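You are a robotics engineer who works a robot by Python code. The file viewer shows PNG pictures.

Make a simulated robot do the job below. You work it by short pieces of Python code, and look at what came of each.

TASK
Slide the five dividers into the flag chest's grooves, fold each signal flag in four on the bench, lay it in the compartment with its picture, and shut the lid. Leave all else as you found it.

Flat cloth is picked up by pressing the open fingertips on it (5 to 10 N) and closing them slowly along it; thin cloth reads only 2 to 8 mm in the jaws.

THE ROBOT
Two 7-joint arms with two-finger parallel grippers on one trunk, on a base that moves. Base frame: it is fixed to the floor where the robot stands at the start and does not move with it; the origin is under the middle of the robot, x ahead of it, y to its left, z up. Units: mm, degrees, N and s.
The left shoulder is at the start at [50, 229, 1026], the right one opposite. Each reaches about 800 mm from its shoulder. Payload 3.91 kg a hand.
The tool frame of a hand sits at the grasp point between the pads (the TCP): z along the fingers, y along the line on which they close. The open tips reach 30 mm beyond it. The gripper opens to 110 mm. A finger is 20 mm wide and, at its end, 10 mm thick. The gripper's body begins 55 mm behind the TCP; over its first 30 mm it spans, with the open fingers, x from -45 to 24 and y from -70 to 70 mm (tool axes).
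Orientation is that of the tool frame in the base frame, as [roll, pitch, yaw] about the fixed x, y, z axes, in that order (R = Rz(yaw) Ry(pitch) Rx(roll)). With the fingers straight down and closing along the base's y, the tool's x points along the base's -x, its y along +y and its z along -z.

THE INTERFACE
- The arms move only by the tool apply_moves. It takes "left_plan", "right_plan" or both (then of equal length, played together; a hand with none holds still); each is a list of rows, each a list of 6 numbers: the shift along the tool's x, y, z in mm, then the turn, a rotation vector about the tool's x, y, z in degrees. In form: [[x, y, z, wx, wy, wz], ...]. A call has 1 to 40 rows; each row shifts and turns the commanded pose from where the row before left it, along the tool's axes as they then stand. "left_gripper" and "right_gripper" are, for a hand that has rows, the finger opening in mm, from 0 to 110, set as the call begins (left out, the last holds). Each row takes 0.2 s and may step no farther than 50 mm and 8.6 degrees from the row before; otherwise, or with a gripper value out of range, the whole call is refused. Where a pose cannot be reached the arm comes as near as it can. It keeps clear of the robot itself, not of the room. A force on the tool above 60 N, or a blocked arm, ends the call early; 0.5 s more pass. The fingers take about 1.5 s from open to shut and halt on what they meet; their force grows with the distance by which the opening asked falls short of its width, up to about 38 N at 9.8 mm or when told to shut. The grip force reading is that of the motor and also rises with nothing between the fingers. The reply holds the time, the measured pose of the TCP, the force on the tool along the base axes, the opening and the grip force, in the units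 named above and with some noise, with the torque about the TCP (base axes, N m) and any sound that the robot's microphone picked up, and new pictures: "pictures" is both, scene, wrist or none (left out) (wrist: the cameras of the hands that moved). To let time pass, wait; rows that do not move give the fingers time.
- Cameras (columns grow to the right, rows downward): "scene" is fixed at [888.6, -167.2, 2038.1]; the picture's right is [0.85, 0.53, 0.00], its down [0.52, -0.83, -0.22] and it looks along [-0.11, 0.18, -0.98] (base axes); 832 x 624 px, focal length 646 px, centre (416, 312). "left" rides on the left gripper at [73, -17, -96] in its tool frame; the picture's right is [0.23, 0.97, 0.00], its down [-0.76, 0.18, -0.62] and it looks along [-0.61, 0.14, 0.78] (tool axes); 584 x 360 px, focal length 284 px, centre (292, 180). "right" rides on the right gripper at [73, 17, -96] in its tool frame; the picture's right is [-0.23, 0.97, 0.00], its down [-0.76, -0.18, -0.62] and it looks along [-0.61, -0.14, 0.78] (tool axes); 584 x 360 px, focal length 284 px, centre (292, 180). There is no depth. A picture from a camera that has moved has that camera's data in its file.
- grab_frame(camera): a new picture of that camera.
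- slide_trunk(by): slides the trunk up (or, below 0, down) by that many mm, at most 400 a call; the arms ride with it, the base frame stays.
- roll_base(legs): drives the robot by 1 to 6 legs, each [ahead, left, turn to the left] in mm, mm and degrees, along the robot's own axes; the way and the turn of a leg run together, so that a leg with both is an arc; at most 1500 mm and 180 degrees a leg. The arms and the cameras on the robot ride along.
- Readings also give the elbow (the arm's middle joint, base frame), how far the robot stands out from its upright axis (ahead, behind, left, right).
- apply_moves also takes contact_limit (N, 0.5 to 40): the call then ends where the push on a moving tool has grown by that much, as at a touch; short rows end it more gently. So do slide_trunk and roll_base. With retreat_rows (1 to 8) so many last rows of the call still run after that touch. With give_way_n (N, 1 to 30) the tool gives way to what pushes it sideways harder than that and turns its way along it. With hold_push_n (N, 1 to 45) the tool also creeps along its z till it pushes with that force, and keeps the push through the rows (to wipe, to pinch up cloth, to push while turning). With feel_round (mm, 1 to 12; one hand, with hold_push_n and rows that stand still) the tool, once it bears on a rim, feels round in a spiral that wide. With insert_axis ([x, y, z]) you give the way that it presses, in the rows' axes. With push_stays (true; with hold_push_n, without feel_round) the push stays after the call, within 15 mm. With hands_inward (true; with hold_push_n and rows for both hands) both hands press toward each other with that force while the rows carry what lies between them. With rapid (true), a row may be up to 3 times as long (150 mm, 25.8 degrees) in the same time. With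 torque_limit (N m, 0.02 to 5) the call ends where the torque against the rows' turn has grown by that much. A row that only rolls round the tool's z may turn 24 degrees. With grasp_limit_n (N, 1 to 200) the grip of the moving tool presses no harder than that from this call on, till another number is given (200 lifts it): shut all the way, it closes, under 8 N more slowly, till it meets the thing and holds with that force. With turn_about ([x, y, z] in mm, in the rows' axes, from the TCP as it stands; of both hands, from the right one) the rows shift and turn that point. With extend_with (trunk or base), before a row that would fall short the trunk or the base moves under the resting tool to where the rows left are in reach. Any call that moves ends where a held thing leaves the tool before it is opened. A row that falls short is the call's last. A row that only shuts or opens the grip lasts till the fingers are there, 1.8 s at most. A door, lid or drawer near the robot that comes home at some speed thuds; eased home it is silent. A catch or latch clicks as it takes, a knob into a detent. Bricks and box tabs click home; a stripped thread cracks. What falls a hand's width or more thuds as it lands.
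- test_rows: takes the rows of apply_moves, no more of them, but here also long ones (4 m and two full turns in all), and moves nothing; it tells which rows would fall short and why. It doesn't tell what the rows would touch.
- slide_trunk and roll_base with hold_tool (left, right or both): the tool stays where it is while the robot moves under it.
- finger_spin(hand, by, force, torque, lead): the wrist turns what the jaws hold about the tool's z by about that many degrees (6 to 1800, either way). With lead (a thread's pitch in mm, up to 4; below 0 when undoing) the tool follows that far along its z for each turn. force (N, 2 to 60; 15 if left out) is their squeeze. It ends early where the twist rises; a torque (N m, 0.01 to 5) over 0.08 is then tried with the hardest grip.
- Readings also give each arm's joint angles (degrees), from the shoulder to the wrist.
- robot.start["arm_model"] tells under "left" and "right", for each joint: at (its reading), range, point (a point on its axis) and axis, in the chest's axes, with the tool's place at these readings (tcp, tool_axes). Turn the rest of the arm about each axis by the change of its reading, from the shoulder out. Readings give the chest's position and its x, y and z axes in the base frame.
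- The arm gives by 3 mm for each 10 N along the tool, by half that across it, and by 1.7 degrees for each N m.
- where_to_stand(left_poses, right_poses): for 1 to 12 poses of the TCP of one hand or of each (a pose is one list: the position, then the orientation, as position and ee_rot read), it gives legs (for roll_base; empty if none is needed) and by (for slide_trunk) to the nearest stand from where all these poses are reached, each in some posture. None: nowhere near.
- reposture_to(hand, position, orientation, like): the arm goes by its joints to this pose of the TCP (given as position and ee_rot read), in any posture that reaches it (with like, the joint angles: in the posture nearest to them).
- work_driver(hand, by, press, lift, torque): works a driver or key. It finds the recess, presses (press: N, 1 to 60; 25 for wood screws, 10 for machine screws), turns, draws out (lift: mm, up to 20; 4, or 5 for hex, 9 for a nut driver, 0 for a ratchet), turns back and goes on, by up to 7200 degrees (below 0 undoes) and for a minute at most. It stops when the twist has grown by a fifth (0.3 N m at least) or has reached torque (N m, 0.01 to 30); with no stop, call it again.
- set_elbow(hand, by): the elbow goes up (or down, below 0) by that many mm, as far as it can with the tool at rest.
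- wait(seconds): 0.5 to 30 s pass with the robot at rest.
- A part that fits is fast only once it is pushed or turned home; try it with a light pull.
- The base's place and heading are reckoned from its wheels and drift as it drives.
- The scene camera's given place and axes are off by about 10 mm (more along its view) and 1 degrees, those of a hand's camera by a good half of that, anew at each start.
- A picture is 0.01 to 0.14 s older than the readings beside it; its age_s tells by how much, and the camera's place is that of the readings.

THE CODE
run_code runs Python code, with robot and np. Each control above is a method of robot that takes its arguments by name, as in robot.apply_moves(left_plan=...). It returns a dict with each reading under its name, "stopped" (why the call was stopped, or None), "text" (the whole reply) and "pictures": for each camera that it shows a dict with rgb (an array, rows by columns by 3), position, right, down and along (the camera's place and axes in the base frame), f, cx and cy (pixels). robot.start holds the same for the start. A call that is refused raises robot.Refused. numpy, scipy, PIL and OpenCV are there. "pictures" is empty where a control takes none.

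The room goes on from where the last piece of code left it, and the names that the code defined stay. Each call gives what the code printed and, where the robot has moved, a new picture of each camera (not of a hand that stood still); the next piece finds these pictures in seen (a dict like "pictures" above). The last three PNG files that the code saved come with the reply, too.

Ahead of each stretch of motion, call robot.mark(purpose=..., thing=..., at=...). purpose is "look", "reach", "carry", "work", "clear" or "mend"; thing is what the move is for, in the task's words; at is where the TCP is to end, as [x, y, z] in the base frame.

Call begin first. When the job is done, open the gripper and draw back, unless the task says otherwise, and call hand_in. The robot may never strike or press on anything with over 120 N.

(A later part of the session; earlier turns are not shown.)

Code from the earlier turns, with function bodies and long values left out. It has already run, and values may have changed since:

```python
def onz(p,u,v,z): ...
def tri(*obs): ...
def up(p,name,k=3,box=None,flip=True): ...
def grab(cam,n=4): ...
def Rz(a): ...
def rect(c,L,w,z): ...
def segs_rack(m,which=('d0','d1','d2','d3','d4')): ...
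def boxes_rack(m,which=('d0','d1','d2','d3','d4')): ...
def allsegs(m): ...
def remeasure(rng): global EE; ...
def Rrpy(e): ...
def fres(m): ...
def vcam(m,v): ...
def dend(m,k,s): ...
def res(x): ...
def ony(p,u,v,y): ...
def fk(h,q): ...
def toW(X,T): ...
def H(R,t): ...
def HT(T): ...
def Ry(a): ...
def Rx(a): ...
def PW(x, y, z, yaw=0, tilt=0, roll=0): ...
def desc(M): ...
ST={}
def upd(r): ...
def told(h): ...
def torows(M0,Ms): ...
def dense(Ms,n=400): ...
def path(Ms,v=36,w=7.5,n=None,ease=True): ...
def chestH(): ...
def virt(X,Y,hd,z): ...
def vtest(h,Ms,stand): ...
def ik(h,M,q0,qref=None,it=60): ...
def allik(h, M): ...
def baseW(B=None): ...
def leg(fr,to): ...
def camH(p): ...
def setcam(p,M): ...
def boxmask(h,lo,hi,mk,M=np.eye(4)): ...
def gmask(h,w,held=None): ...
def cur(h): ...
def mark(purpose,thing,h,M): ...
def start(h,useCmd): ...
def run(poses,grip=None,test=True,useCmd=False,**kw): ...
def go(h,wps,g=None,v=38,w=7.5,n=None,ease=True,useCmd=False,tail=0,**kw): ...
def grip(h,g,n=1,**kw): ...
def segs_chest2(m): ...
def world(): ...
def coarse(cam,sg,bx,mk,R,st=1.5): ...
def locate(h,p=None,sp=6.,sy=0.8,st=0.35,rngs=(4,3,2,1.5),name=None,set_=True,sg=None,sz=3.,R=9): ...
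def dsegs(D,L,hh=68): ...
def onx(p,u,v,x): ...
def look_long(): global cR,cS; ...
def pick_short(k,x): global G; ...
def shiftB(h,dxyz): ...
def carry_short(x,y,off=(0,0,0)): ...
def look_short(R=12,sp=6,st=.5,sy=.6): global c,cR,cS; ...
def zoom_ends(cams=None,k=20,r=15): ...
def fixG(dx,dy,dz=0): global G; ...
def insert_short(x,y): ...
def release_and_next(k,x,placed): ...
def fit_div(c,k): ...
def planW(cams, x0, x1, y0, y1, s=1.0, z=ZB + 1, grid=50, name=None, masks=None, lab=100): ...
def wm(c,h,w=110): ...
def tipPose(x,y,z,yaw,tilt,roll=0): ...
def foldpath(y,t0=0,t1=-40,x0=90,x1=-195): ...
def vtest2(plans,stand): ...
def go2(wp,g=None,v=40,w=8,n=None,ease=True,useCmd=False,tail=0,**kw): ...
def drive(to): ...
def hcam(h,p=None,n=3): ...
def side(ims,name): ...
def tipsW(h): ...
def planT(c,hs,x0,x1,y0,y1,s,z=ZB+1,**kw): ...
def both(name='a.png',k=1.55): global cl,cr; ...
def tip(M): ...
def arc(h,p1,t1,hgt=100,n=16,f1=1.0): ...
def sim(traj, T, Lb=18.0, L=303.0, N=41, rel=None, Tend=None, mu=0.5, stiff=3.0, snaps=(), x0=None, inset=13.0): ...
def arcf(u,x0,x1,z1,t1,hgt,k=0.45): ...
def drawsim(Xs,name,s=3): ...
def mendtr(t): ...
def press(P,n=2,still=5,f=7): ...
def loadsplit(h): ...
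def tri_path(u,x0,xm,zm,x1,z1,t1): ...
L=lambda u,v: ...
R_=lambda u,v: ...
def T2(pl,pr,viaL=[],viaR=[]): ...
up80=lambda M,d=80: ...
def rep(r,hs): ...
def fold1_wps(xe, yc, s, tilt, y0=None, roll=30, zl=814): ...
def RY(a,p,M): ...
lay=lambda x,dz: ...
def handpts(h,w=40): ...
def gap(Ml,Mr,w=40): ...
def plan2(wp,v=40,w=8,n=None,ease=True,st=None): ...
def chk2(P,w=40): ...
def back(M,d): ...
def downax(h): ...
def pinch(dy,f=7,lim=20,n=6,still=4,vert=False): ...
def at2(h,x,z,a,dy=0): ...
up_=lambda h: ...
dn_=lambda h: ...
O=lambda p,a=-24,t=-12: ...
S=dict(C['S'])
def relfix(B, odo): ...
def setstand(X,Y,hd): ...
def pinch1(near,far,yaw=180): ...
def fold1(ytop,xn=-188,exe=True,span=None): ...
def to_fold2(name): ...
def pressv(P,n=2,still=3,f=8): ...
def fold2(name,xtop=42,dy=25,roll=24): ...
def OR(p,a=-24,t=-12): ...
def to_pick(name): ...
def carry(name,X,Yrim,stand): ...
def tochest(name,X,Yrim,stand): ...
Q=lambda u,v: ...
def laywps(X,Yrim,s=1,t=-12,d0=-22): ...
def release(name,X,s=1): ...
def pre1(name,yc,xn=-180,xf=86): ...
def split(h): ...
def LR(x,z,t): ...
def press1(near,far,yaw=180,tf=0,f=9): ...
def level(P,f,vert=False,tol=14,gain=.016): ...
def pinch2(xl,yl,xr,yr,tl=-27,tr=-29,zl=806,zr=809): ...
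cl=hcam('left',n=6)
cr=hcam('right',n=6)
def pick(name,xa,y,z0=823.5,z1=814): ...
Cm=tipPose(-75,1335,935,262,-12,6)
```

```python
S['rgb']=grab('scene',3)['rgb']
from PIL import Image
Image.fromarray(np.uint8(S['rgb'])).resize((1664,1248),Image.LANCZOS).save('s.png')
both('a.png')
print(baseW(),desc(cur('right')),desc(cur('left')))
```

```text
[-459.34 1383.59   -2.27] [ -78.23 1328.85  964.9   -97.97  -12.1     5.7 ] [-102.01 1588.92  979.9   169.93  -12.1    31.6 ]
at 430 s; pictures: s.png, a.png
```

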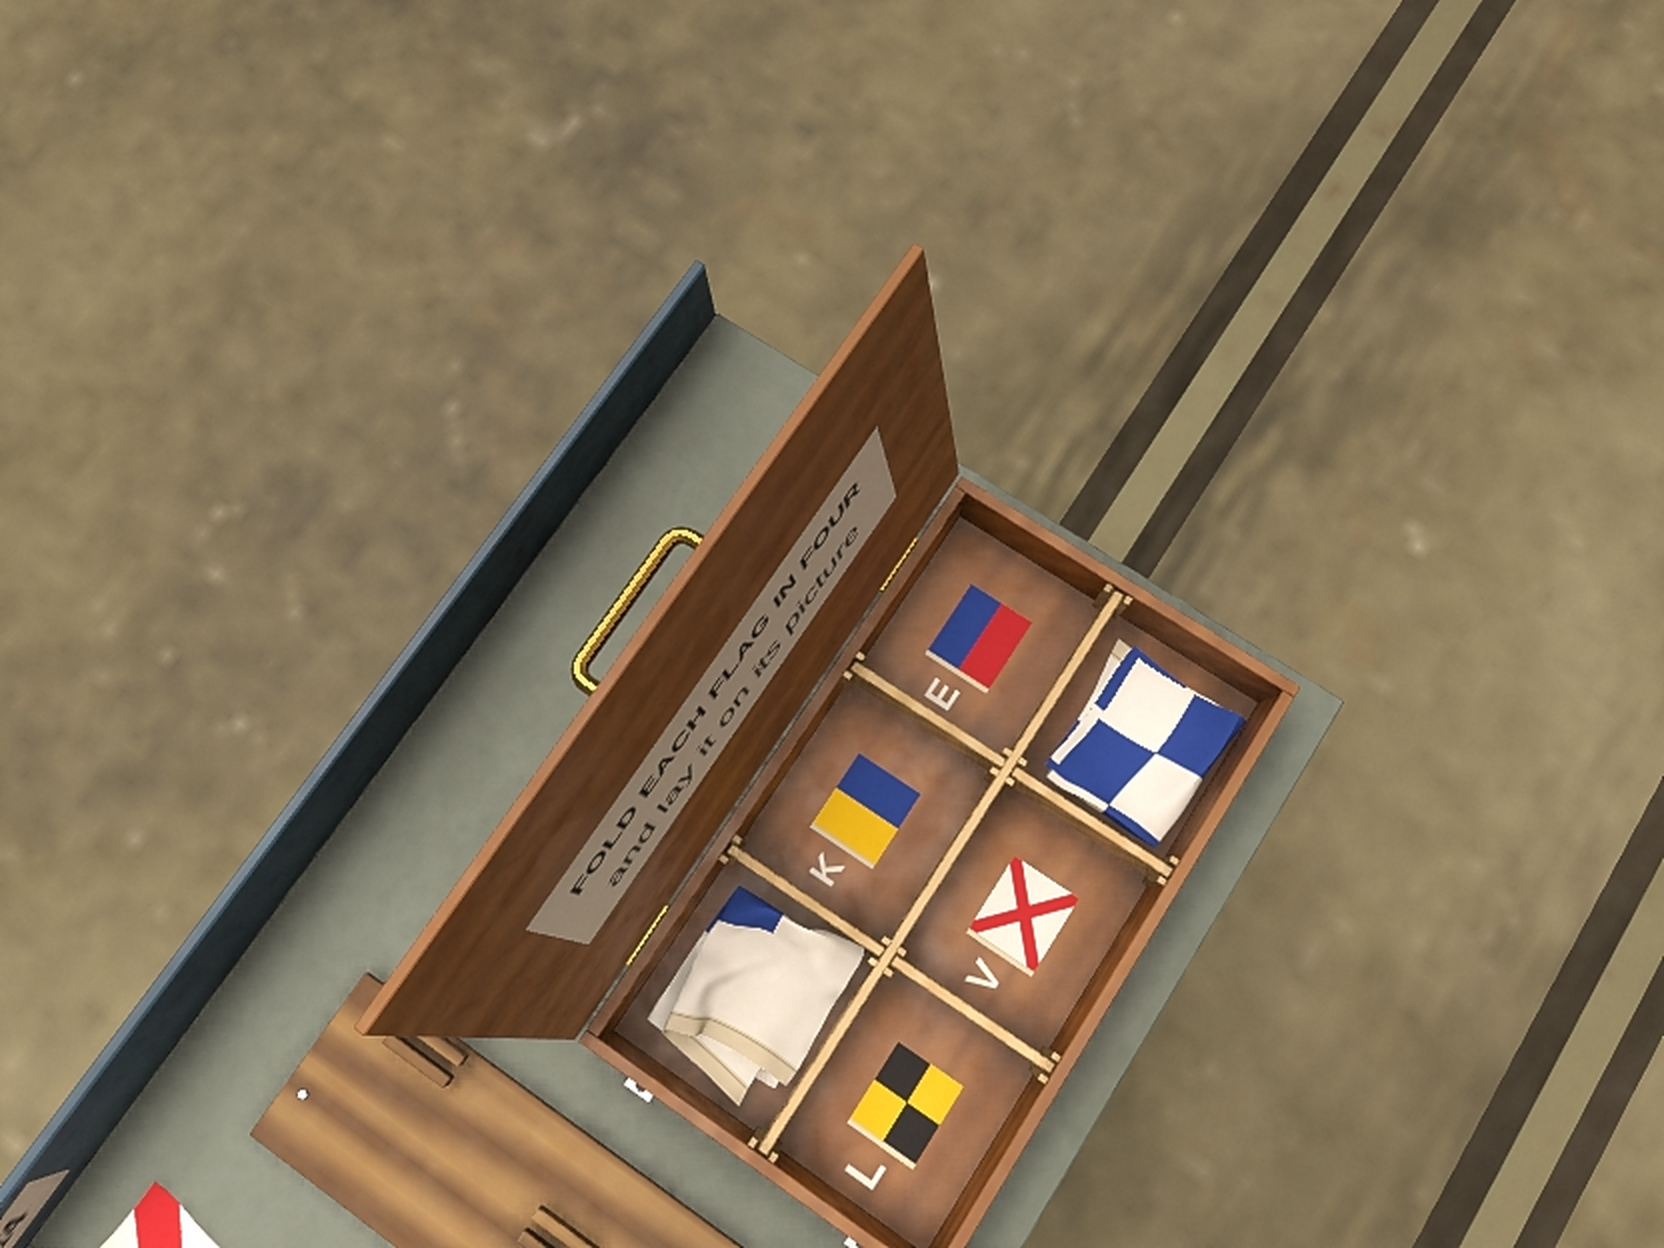

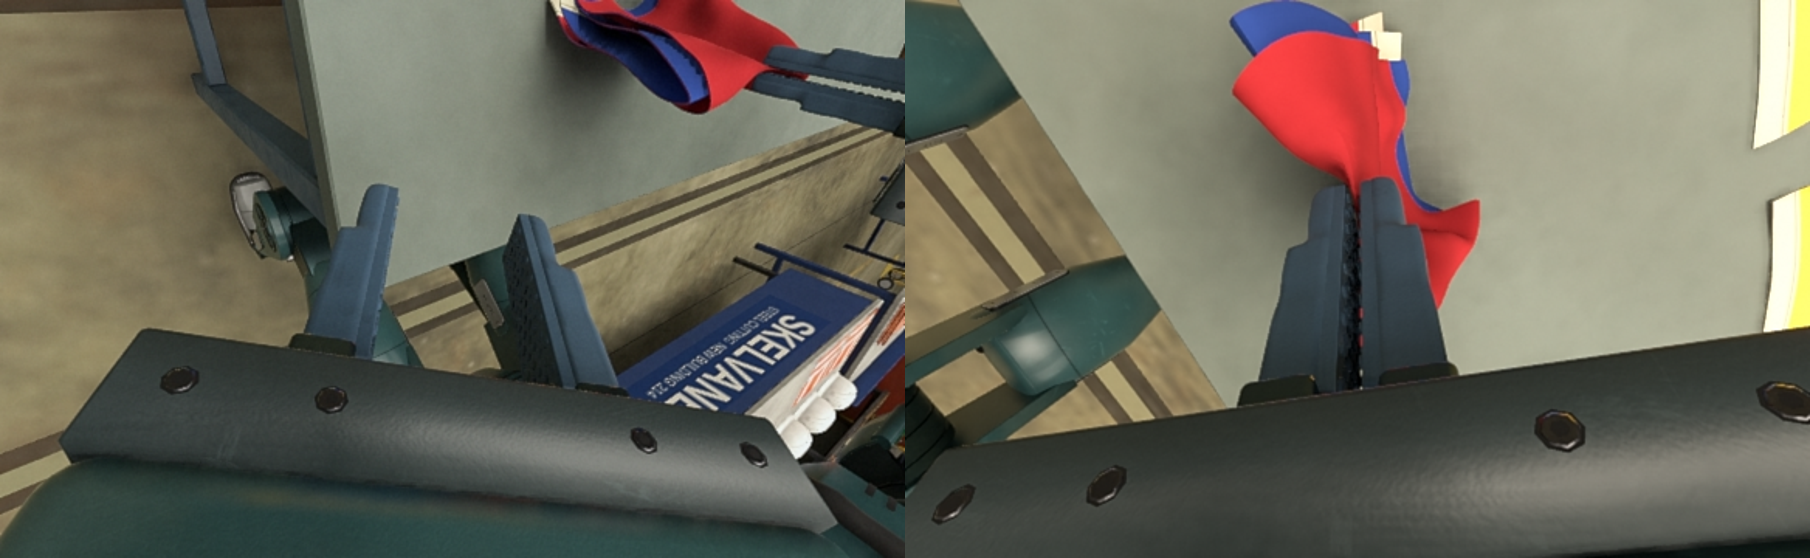

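```python
b=baseW();t=tip(cur('right'))
rel=np.array([62+465,-313-45]);p=b[:2]+Rz(b[2])[:2,:2]@rel
Cp=tipPose(p[0],p[1],1035,180+b[2],-12)
f=lambda k:t[:2]+k*(p-t[:2])
mark('carry','signal flag E','right',Cp)
go('right',[tipPose(*f(.25),985,238,-12,3),Cp],v=36,w=8.3)
both('b.png')
```

```text
right [  46.03 1004.86 1064.2   177.63  -12.1     0.2 ] tip [  52.3 1004.5 1034.9] F [-0.1  0.1  0.2] w 3.1 g 18.8 q [80, 56, -57, 88, -103, 104, 28] elb [-246.  900. 1126.]
t 432.4 chest z 1146.8 stopped: None []
at 432 s; pictures: scene, right, b.png
```

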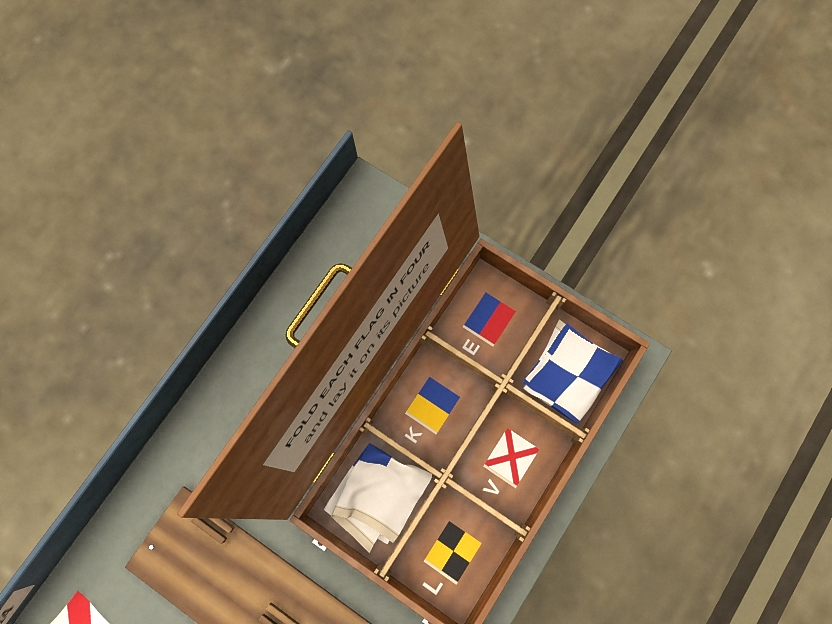

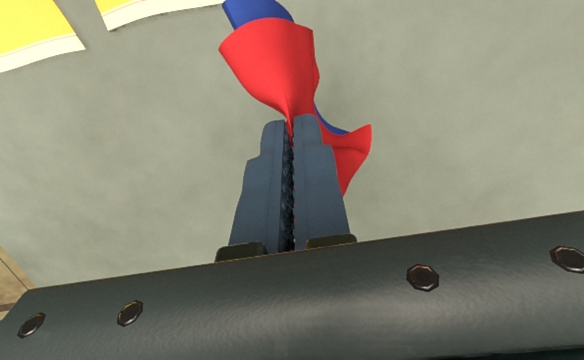

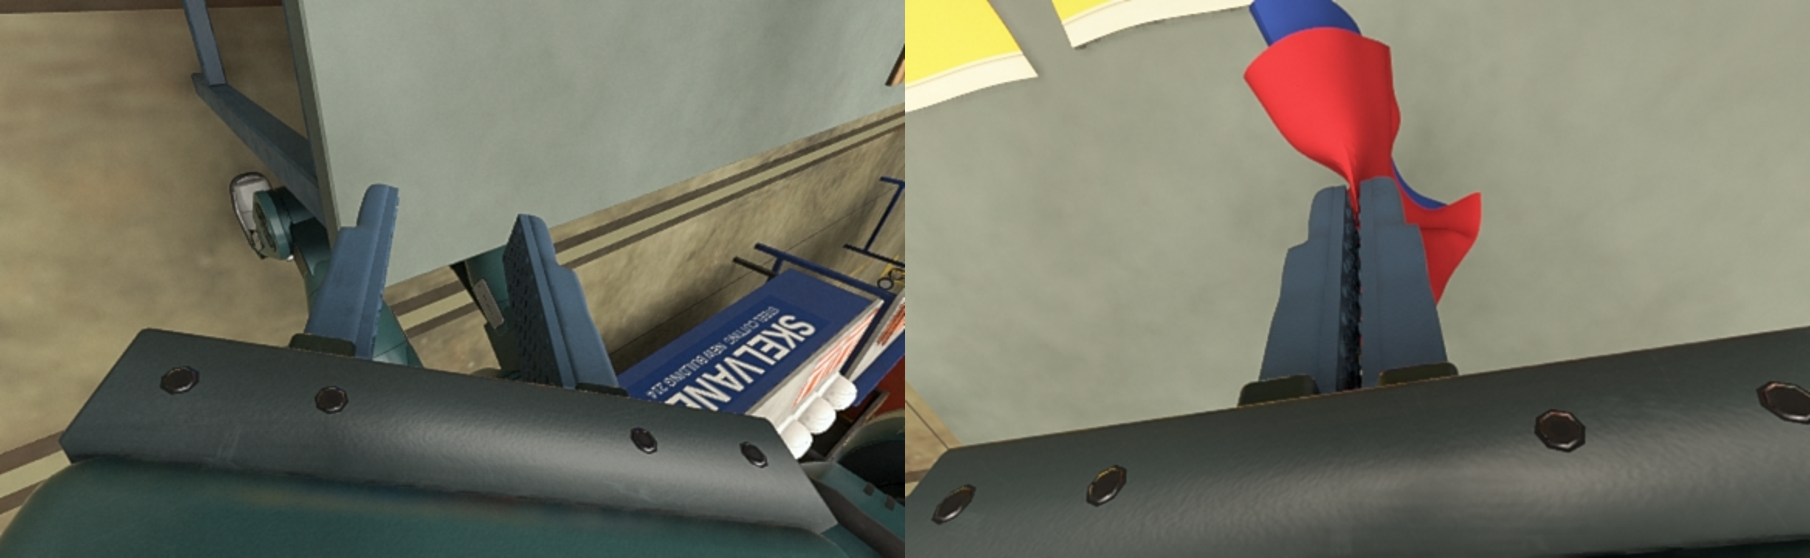

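```python
side([planW([cl],-400,300,700,1700,.9,z=801,grid=50,lab=100),planW([cr],-400,300,700,1700,.9,z=801,grid=50,lab=100)],'b.png')
print(ST['stands out'] if 'stands out' in ST else [k for k in ST])
```

```text
[600.0, 300.0, 600.0, 550.0]
at 432 s; pictures: b.png
```

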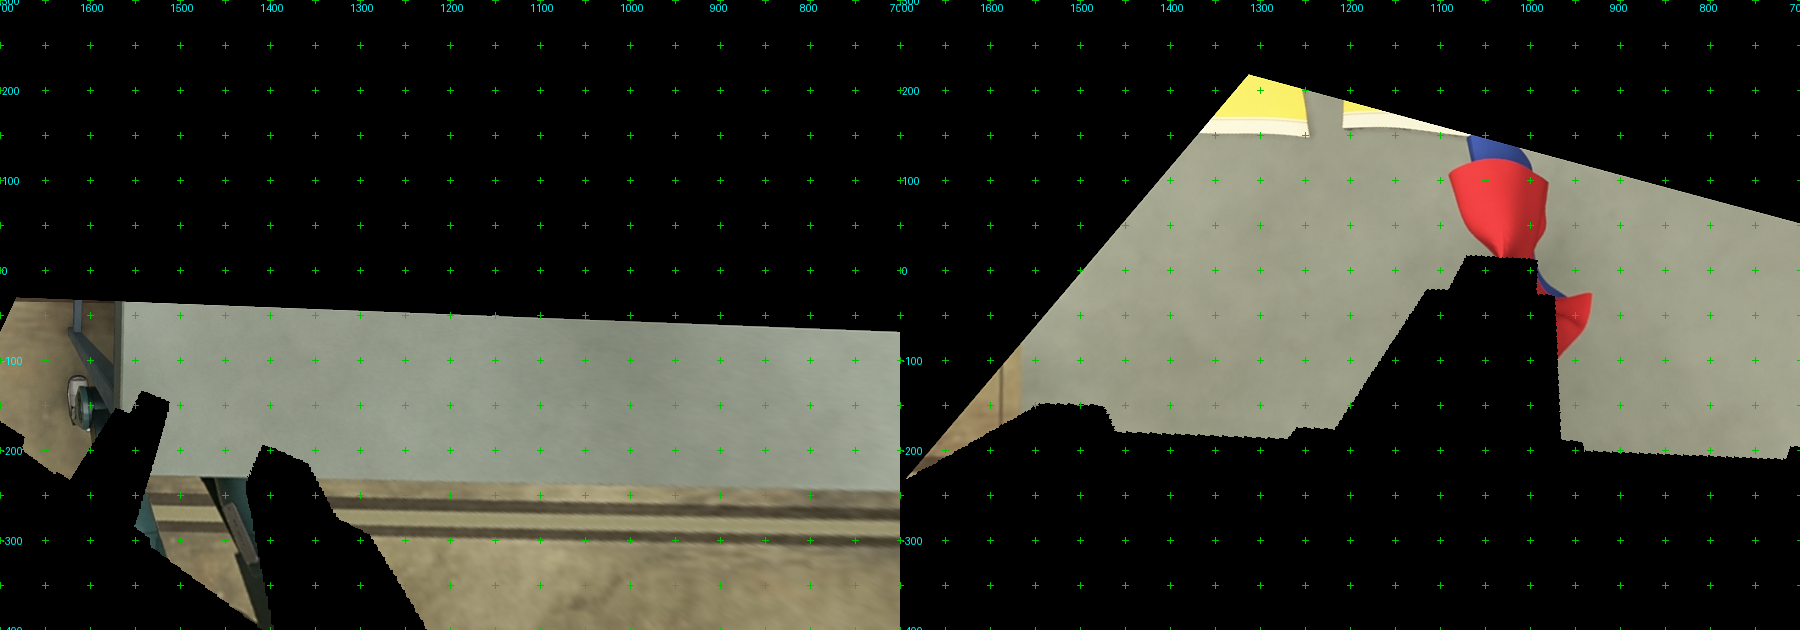

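```python
planW([S],-320,560,-420,760,1.2,z=801,grid=50,lab=100,name='b.png');
```

```text
at 432 s; pictures: b.png
```

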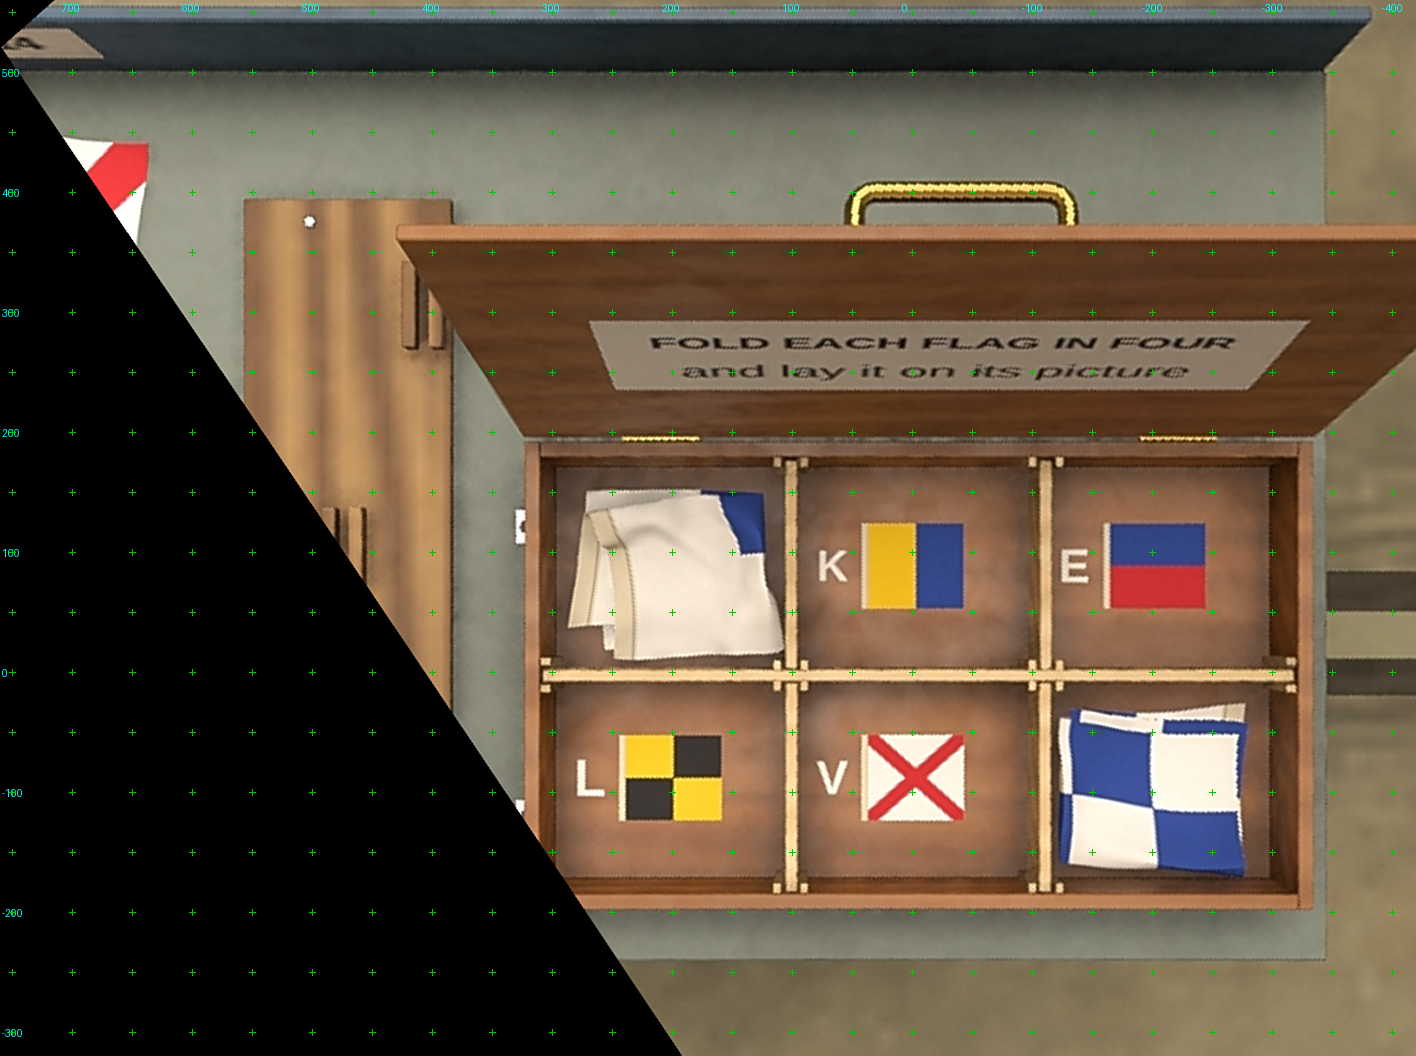

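```python
b=baseW();setstand(-467.5,b[1],b[2]+1.2)
tochest('signal flag E',68,-297,(-465,72,0))
locate('right',R=30,name='b.png');print(baseW())
```

```text
leg [   14.8 -1311.5     1.1] -> [-494.36   55.47   -2.97] stopped None []
[   6.95 -332.76 1064.1   176.83  -12.1     0.2 ] 3.1
locate right: n=181 med=0.16 in=0.78 delta [-5.57  4.33 -2.45  0.02  0.01  0.36] sd [0.68 0.48 0.9  0.13 0.13 0.06] pose [   1.39 -328.42 1061.65  177.19  -12.09    0.18]
[-502.62   57.06   -2.61]
at 444 s; pictures: scene, right, left, b.png
```

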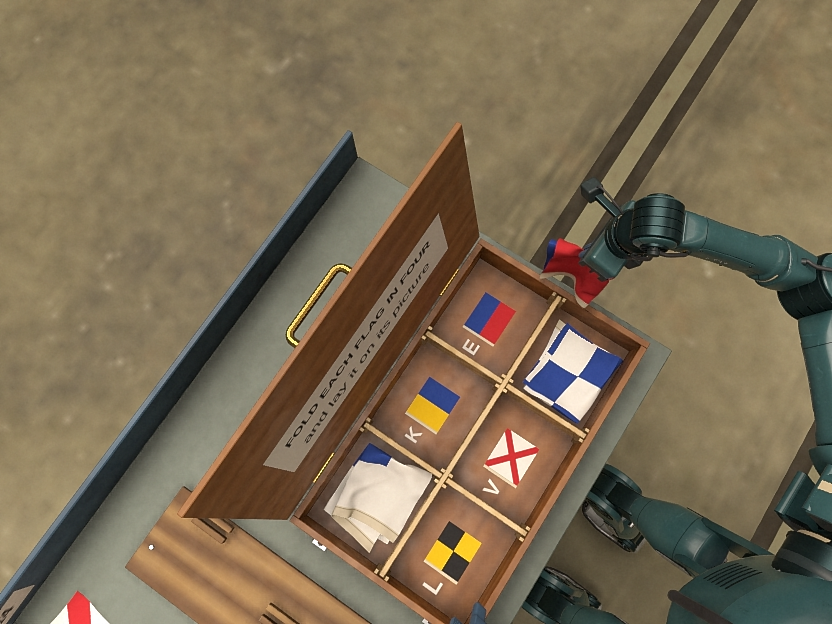

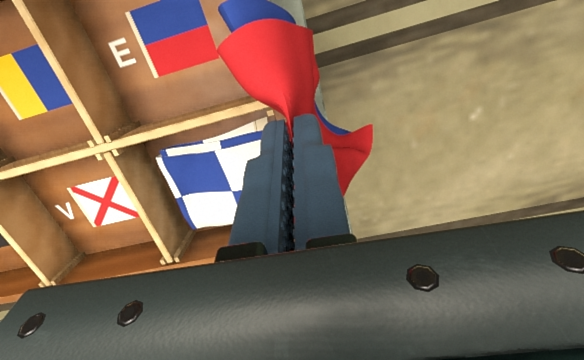

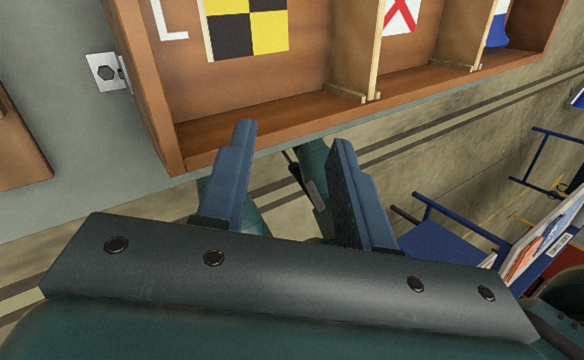

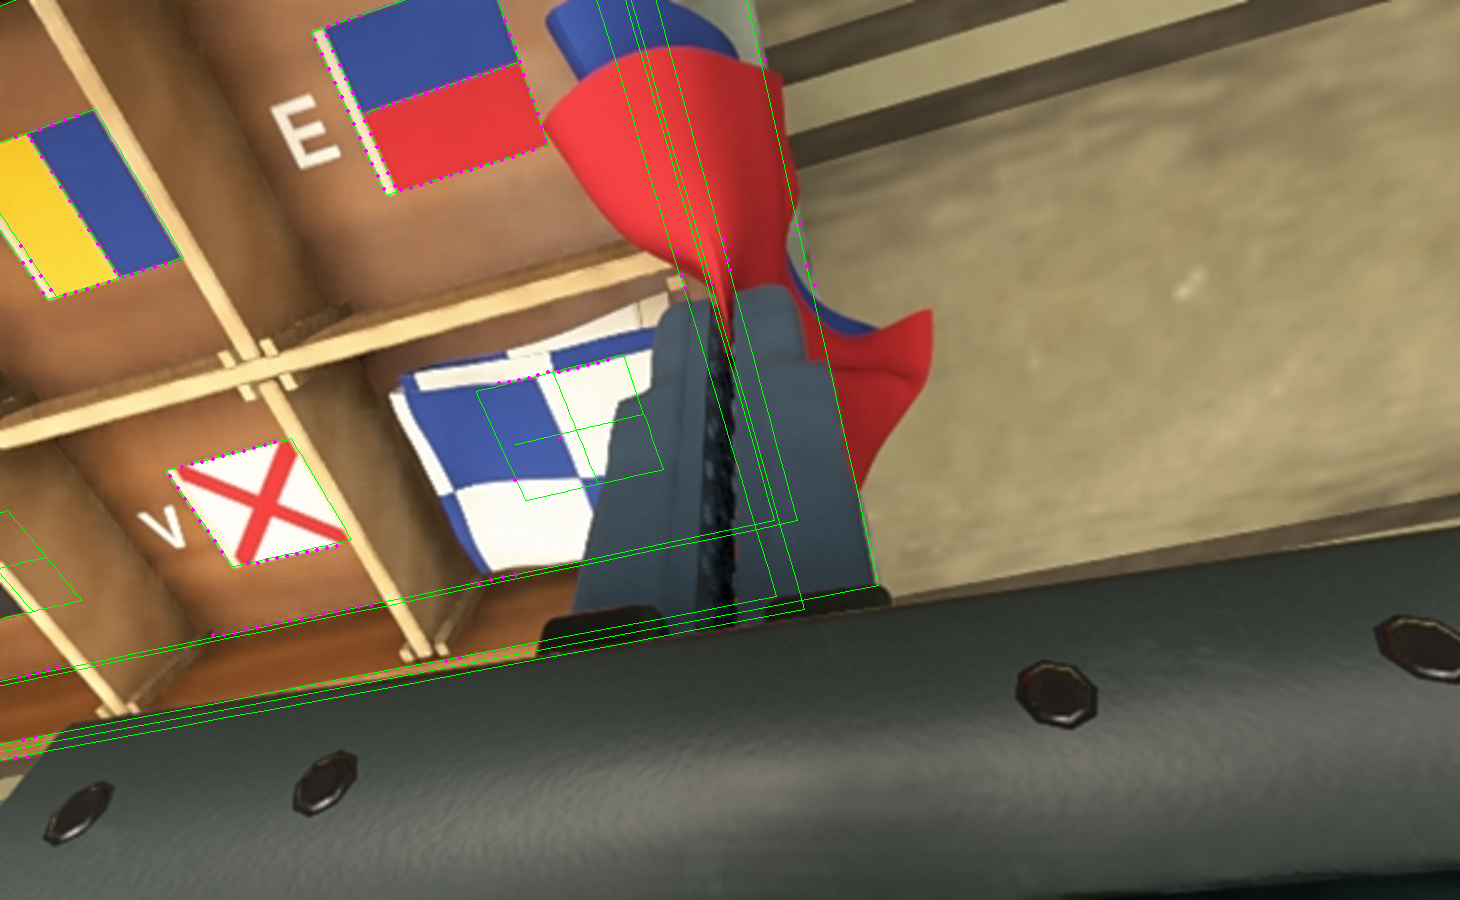

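```python
S['rgb']=grab('scene',3)['rgb']
up(S,'a.png',k=6,box=(500,170,680,330),flip=False)
W_=laywps(86,-297)
Ms=path([cur('right'),tipPose(62,-324,1022,179,-12)]+W_,v=24)
print(robot.test_rows(right_plan=torows(cur('right'),Ms))['text'])
print([tip(m).round(0).tolist() for m in Ms])
for u,v in [(549,240),(578,246),(607,283),(587,304),(541,278)]:
    print([onz(S,u,v,z).round(0) for z in (1010,900)])
```

```text
every row is in reach
[[20.0, -328.0, 1032.0], [41.0, -327.0, 1028.0], [63.0, -324.0, 1022.0], [81.0, -321.0, 1009.0], [86.0, -311.0, 991.0], [86.0, -292.0, 979.0], [86.0, -273.0, 967.0], [86.0, -255.0, 953.0], [86.0, -239.0, 938.0], [86.0, -223.0, 922.0], [86.0, -208.0, 905.0], [86.0, -194.0, 888.0], [86.0, -180.0, 870.0], [86.0, -165.0, 853.0], [86.0, -154.0, 838.0], [86.0, -148.0, 830.0]]
[array([  71., -323., 1010.]), array([  73., -367.,  900.])]
[array([  26., -341., 1010.]), array([  23., -387.,  900.])]
[array([ -47., -312., 1010.]), array([ -57., -355.,  900.])]
[array([ -37., -263., 1010.]), array([ -47., -301.,  900.])]
[array([  48., -259., 1010.]), array([  48., -296.,  900.])]
at 445 s; pictures: scene, a.png
```

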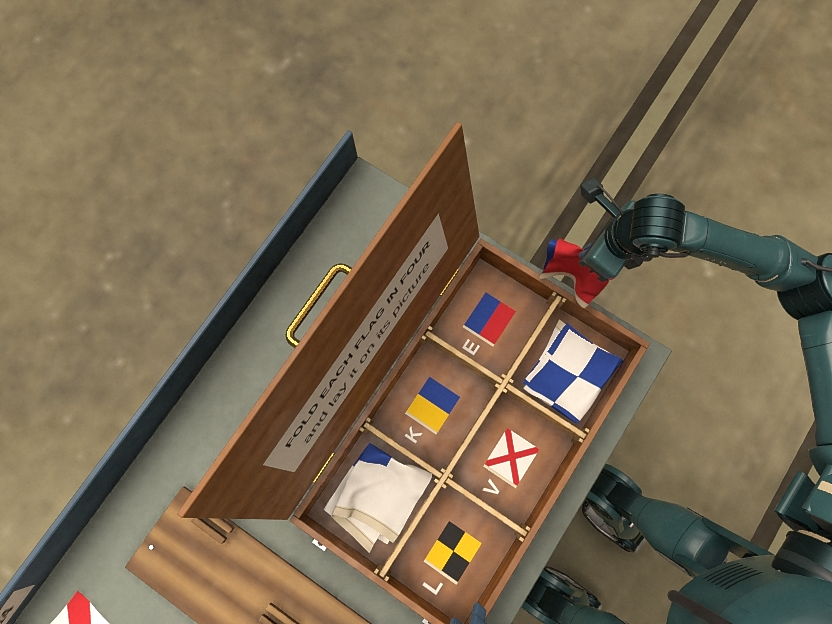

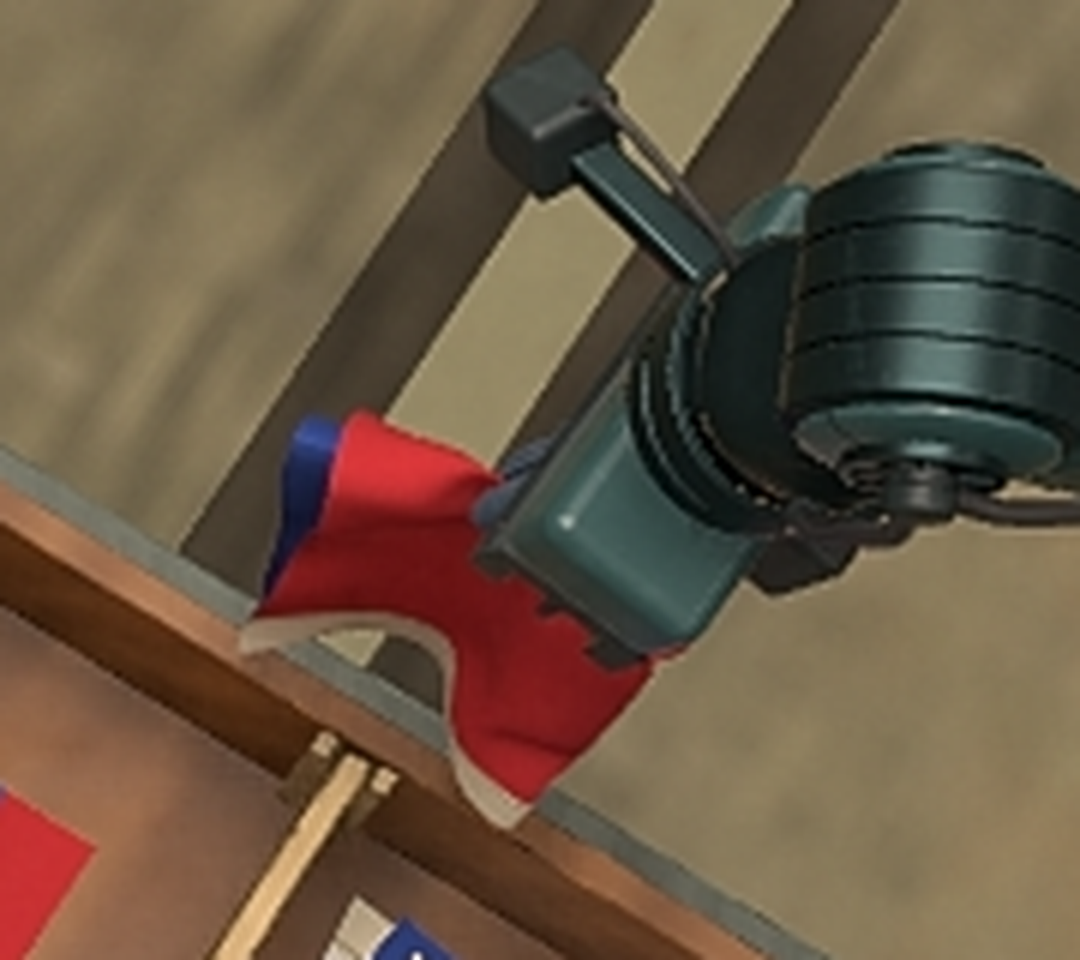

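```python
W_=laywps(85,-297,d0=-48)
W_[0]=tipPose(85,-340,998,180,-12,0)
W_=[tipPose(55,-346,1020,179,-12)]+W_
mark('carry','signal flag E','right',W_[-1])
go('right',W_,v=24)
S['rgb']=grab('scene',3)['rgb'];up(S,'a.png',k=6,box=(410,220,600,400),flip=False)
```

```text
right [  78.7  -140.83  858.81 -179.91  -12.19   11.97] tip [  84.9 -147.   830.1] F [-0.2 -0.4  0.3] w 3.1 g 19.2 q [69, 23, -74, 71, -127, 90, 44] elb [-195. -291. 1046.]
t 448.5 chest z 1146.7 stopped: None []
at 448 s; pictures: scene, right, a.png
```

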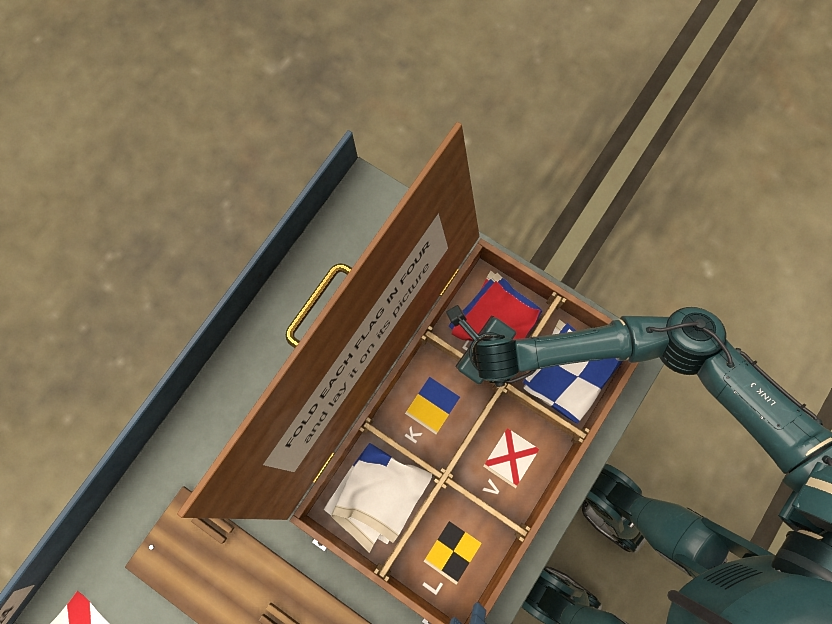

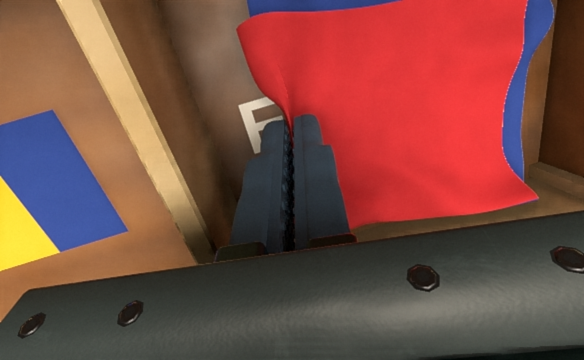

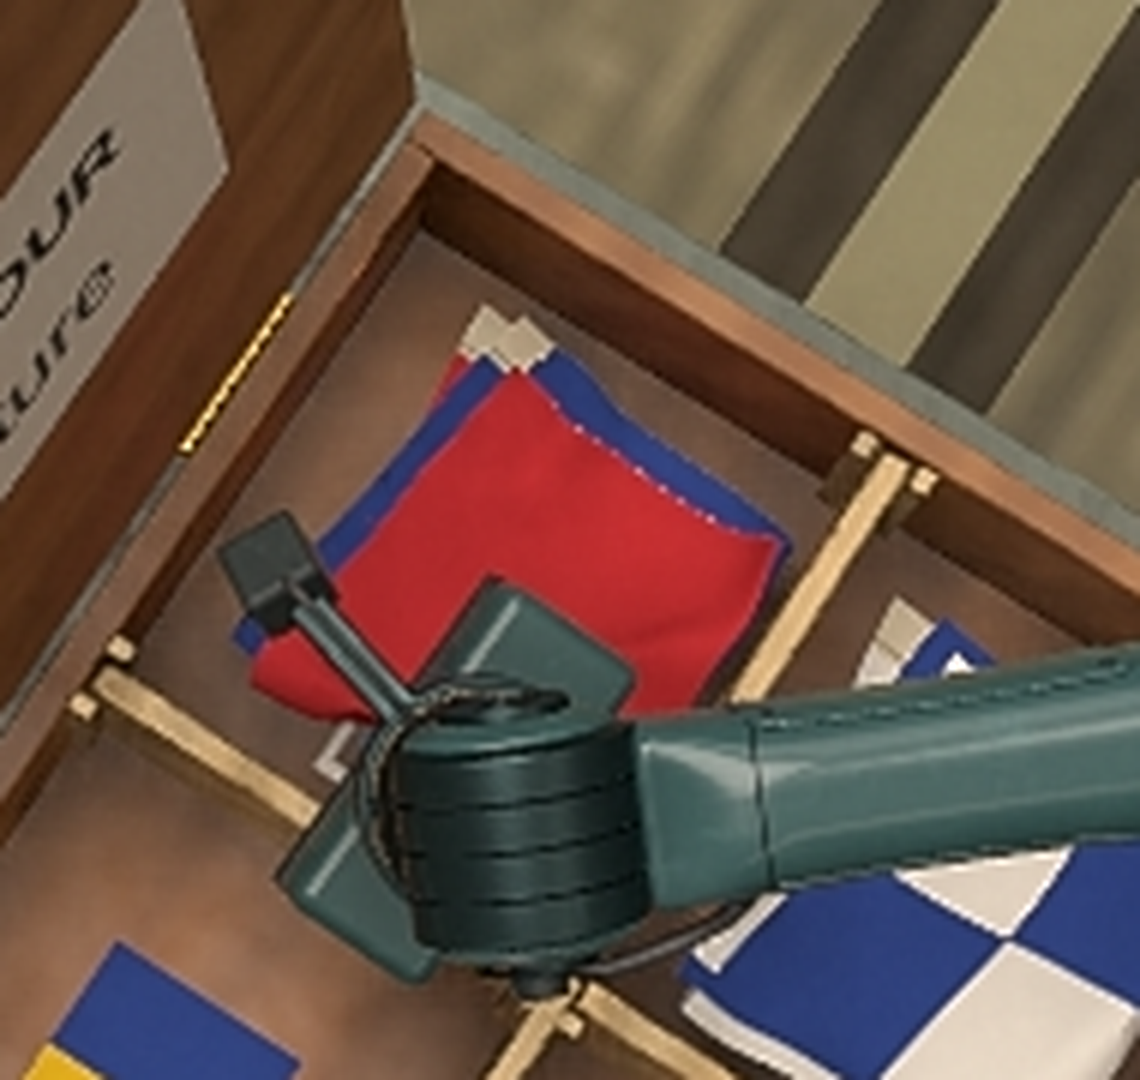

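```python
def release(name,Up,s=1):
    t=tip(cur('right'))
    mark('clear',name,'right',Up)
    run({'right':[tipPose(t[0],t[1],t[2]+d,180,-12,s*11) for d in (1,5,14)]+path([tipPose(t[0],t[1],t[2]+14,180,-12,s*11),tipPose(t[0]-3,t[1]-s*2,897,180,-12,s*6),Up],v=38)},{'right':26})
    S['rgb']=grab('scene',3)['rgb']
    planW([S],-200,200,-320,320,2.4,z=812,grid=None,name='a.png')
release('signal flag E',tipPose(35,-85,975,178,-14,0))
```

```text
right [  27.94  -84.23 1004.85  178.09  -13.79   -0.12] tip [ 35.1 -84.4 975.7] F [ 0.2 -0.3  0.1] w 25.8 g 0.1 q [77, 26, -64, 90, -114, 102, 55] elb [-191. -308. 1090.]
t 450.7 chest z 1146.7 stopped: None []
at 451 s; pictures: scene, right, a.png
```

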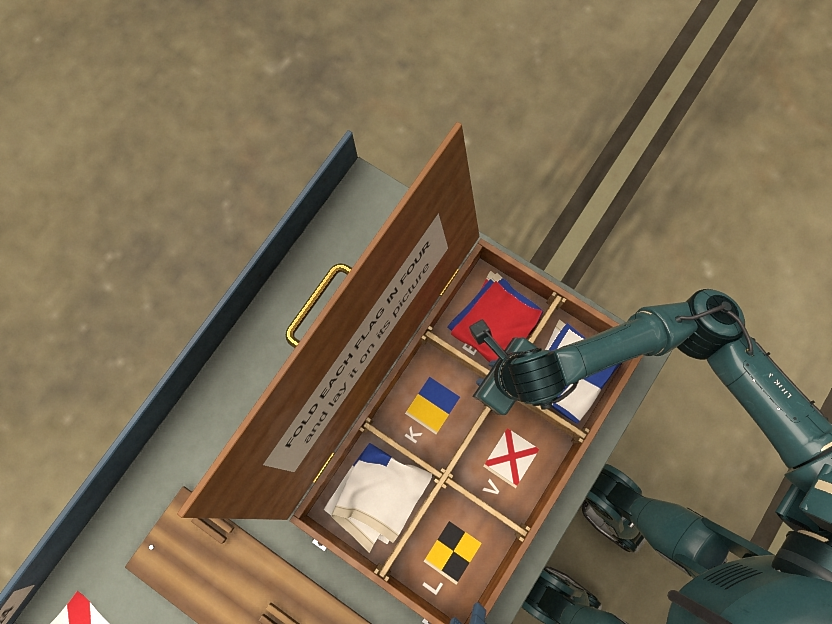

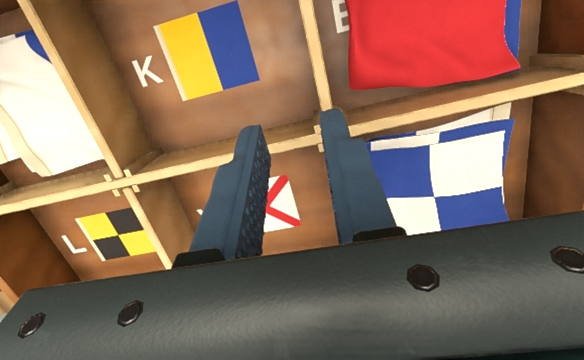

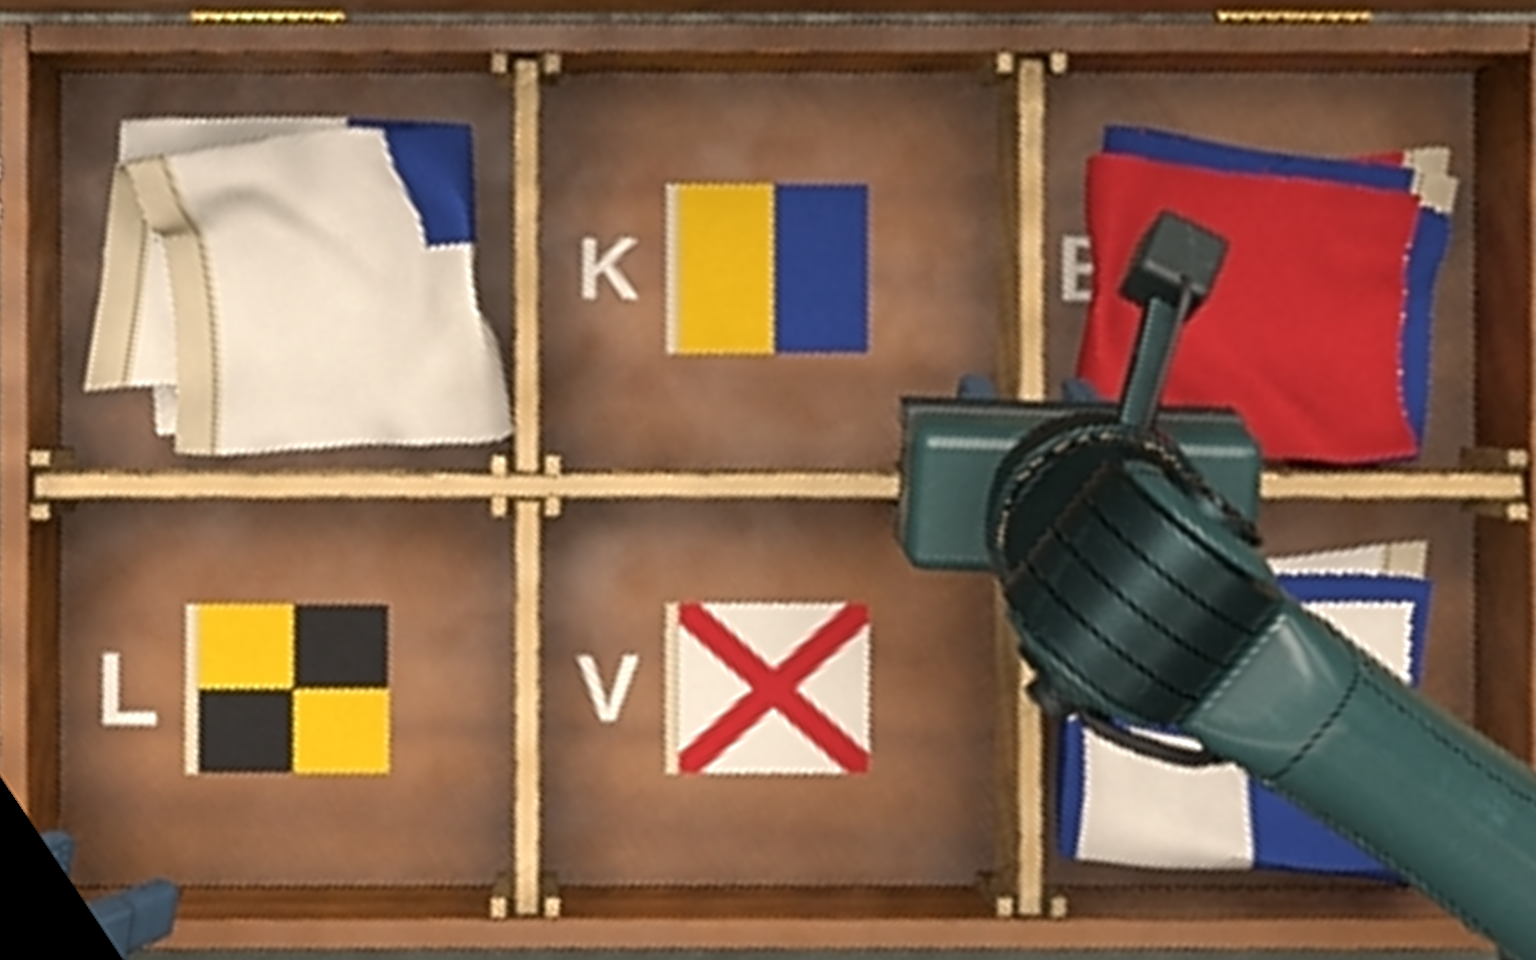

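```python
b=baseW();B=HT(b)
for dx in (630,650,670,690):
    out=[]
    for dy in (0,-40):
      for t in (0,-5,-10,-15,-20,-25,-30):
        Ms=[B@tipPose(dx,dy,z,180,t) for z in (880,803)]
        tx=robot.test_rows(right_plan=torows(cur('right'),Ms))['text']
        if 'every row is in reach' in tx: out.append((dy,t));break
    print(dx,out)
```

```text
630 [(0, -10), (-40, -5)]
650 [(0, -15), (-40, -10)]
670 [(0, -20), (-40, -15)]
690 [(0, -25), (-40, -20)]
at 451 s; pictures: scene
```

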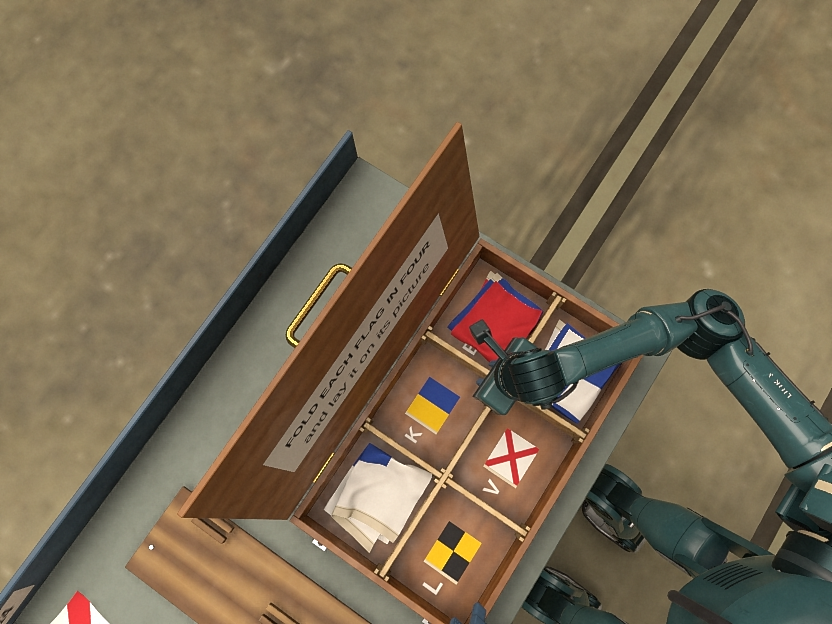

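```python
b=baseW();setstand(*b)
mark('reach','signal flag L','right',[64,975,1005])
drive((-472,1072,0))
both('a.png')
side([planW([c],-300,300,700,1450,1.2,z=801,grid=50,lab=100) for c in (cl,cr)],'b.png')
print(desc(cur('left')),desc(cur('right')))
```

```text
leg [   7.5 1015.3    2.6] -> [-464.86 1092.54   -0.91] stopped None []
[-109.06 1309.13  979.9   171.39  -12.1    31.6 ] [  72.96  972.94 1007.   -179.91  -13.7    -0.1 ]
at 460 s; pictures: scene, right, left, a.png, b.png
```

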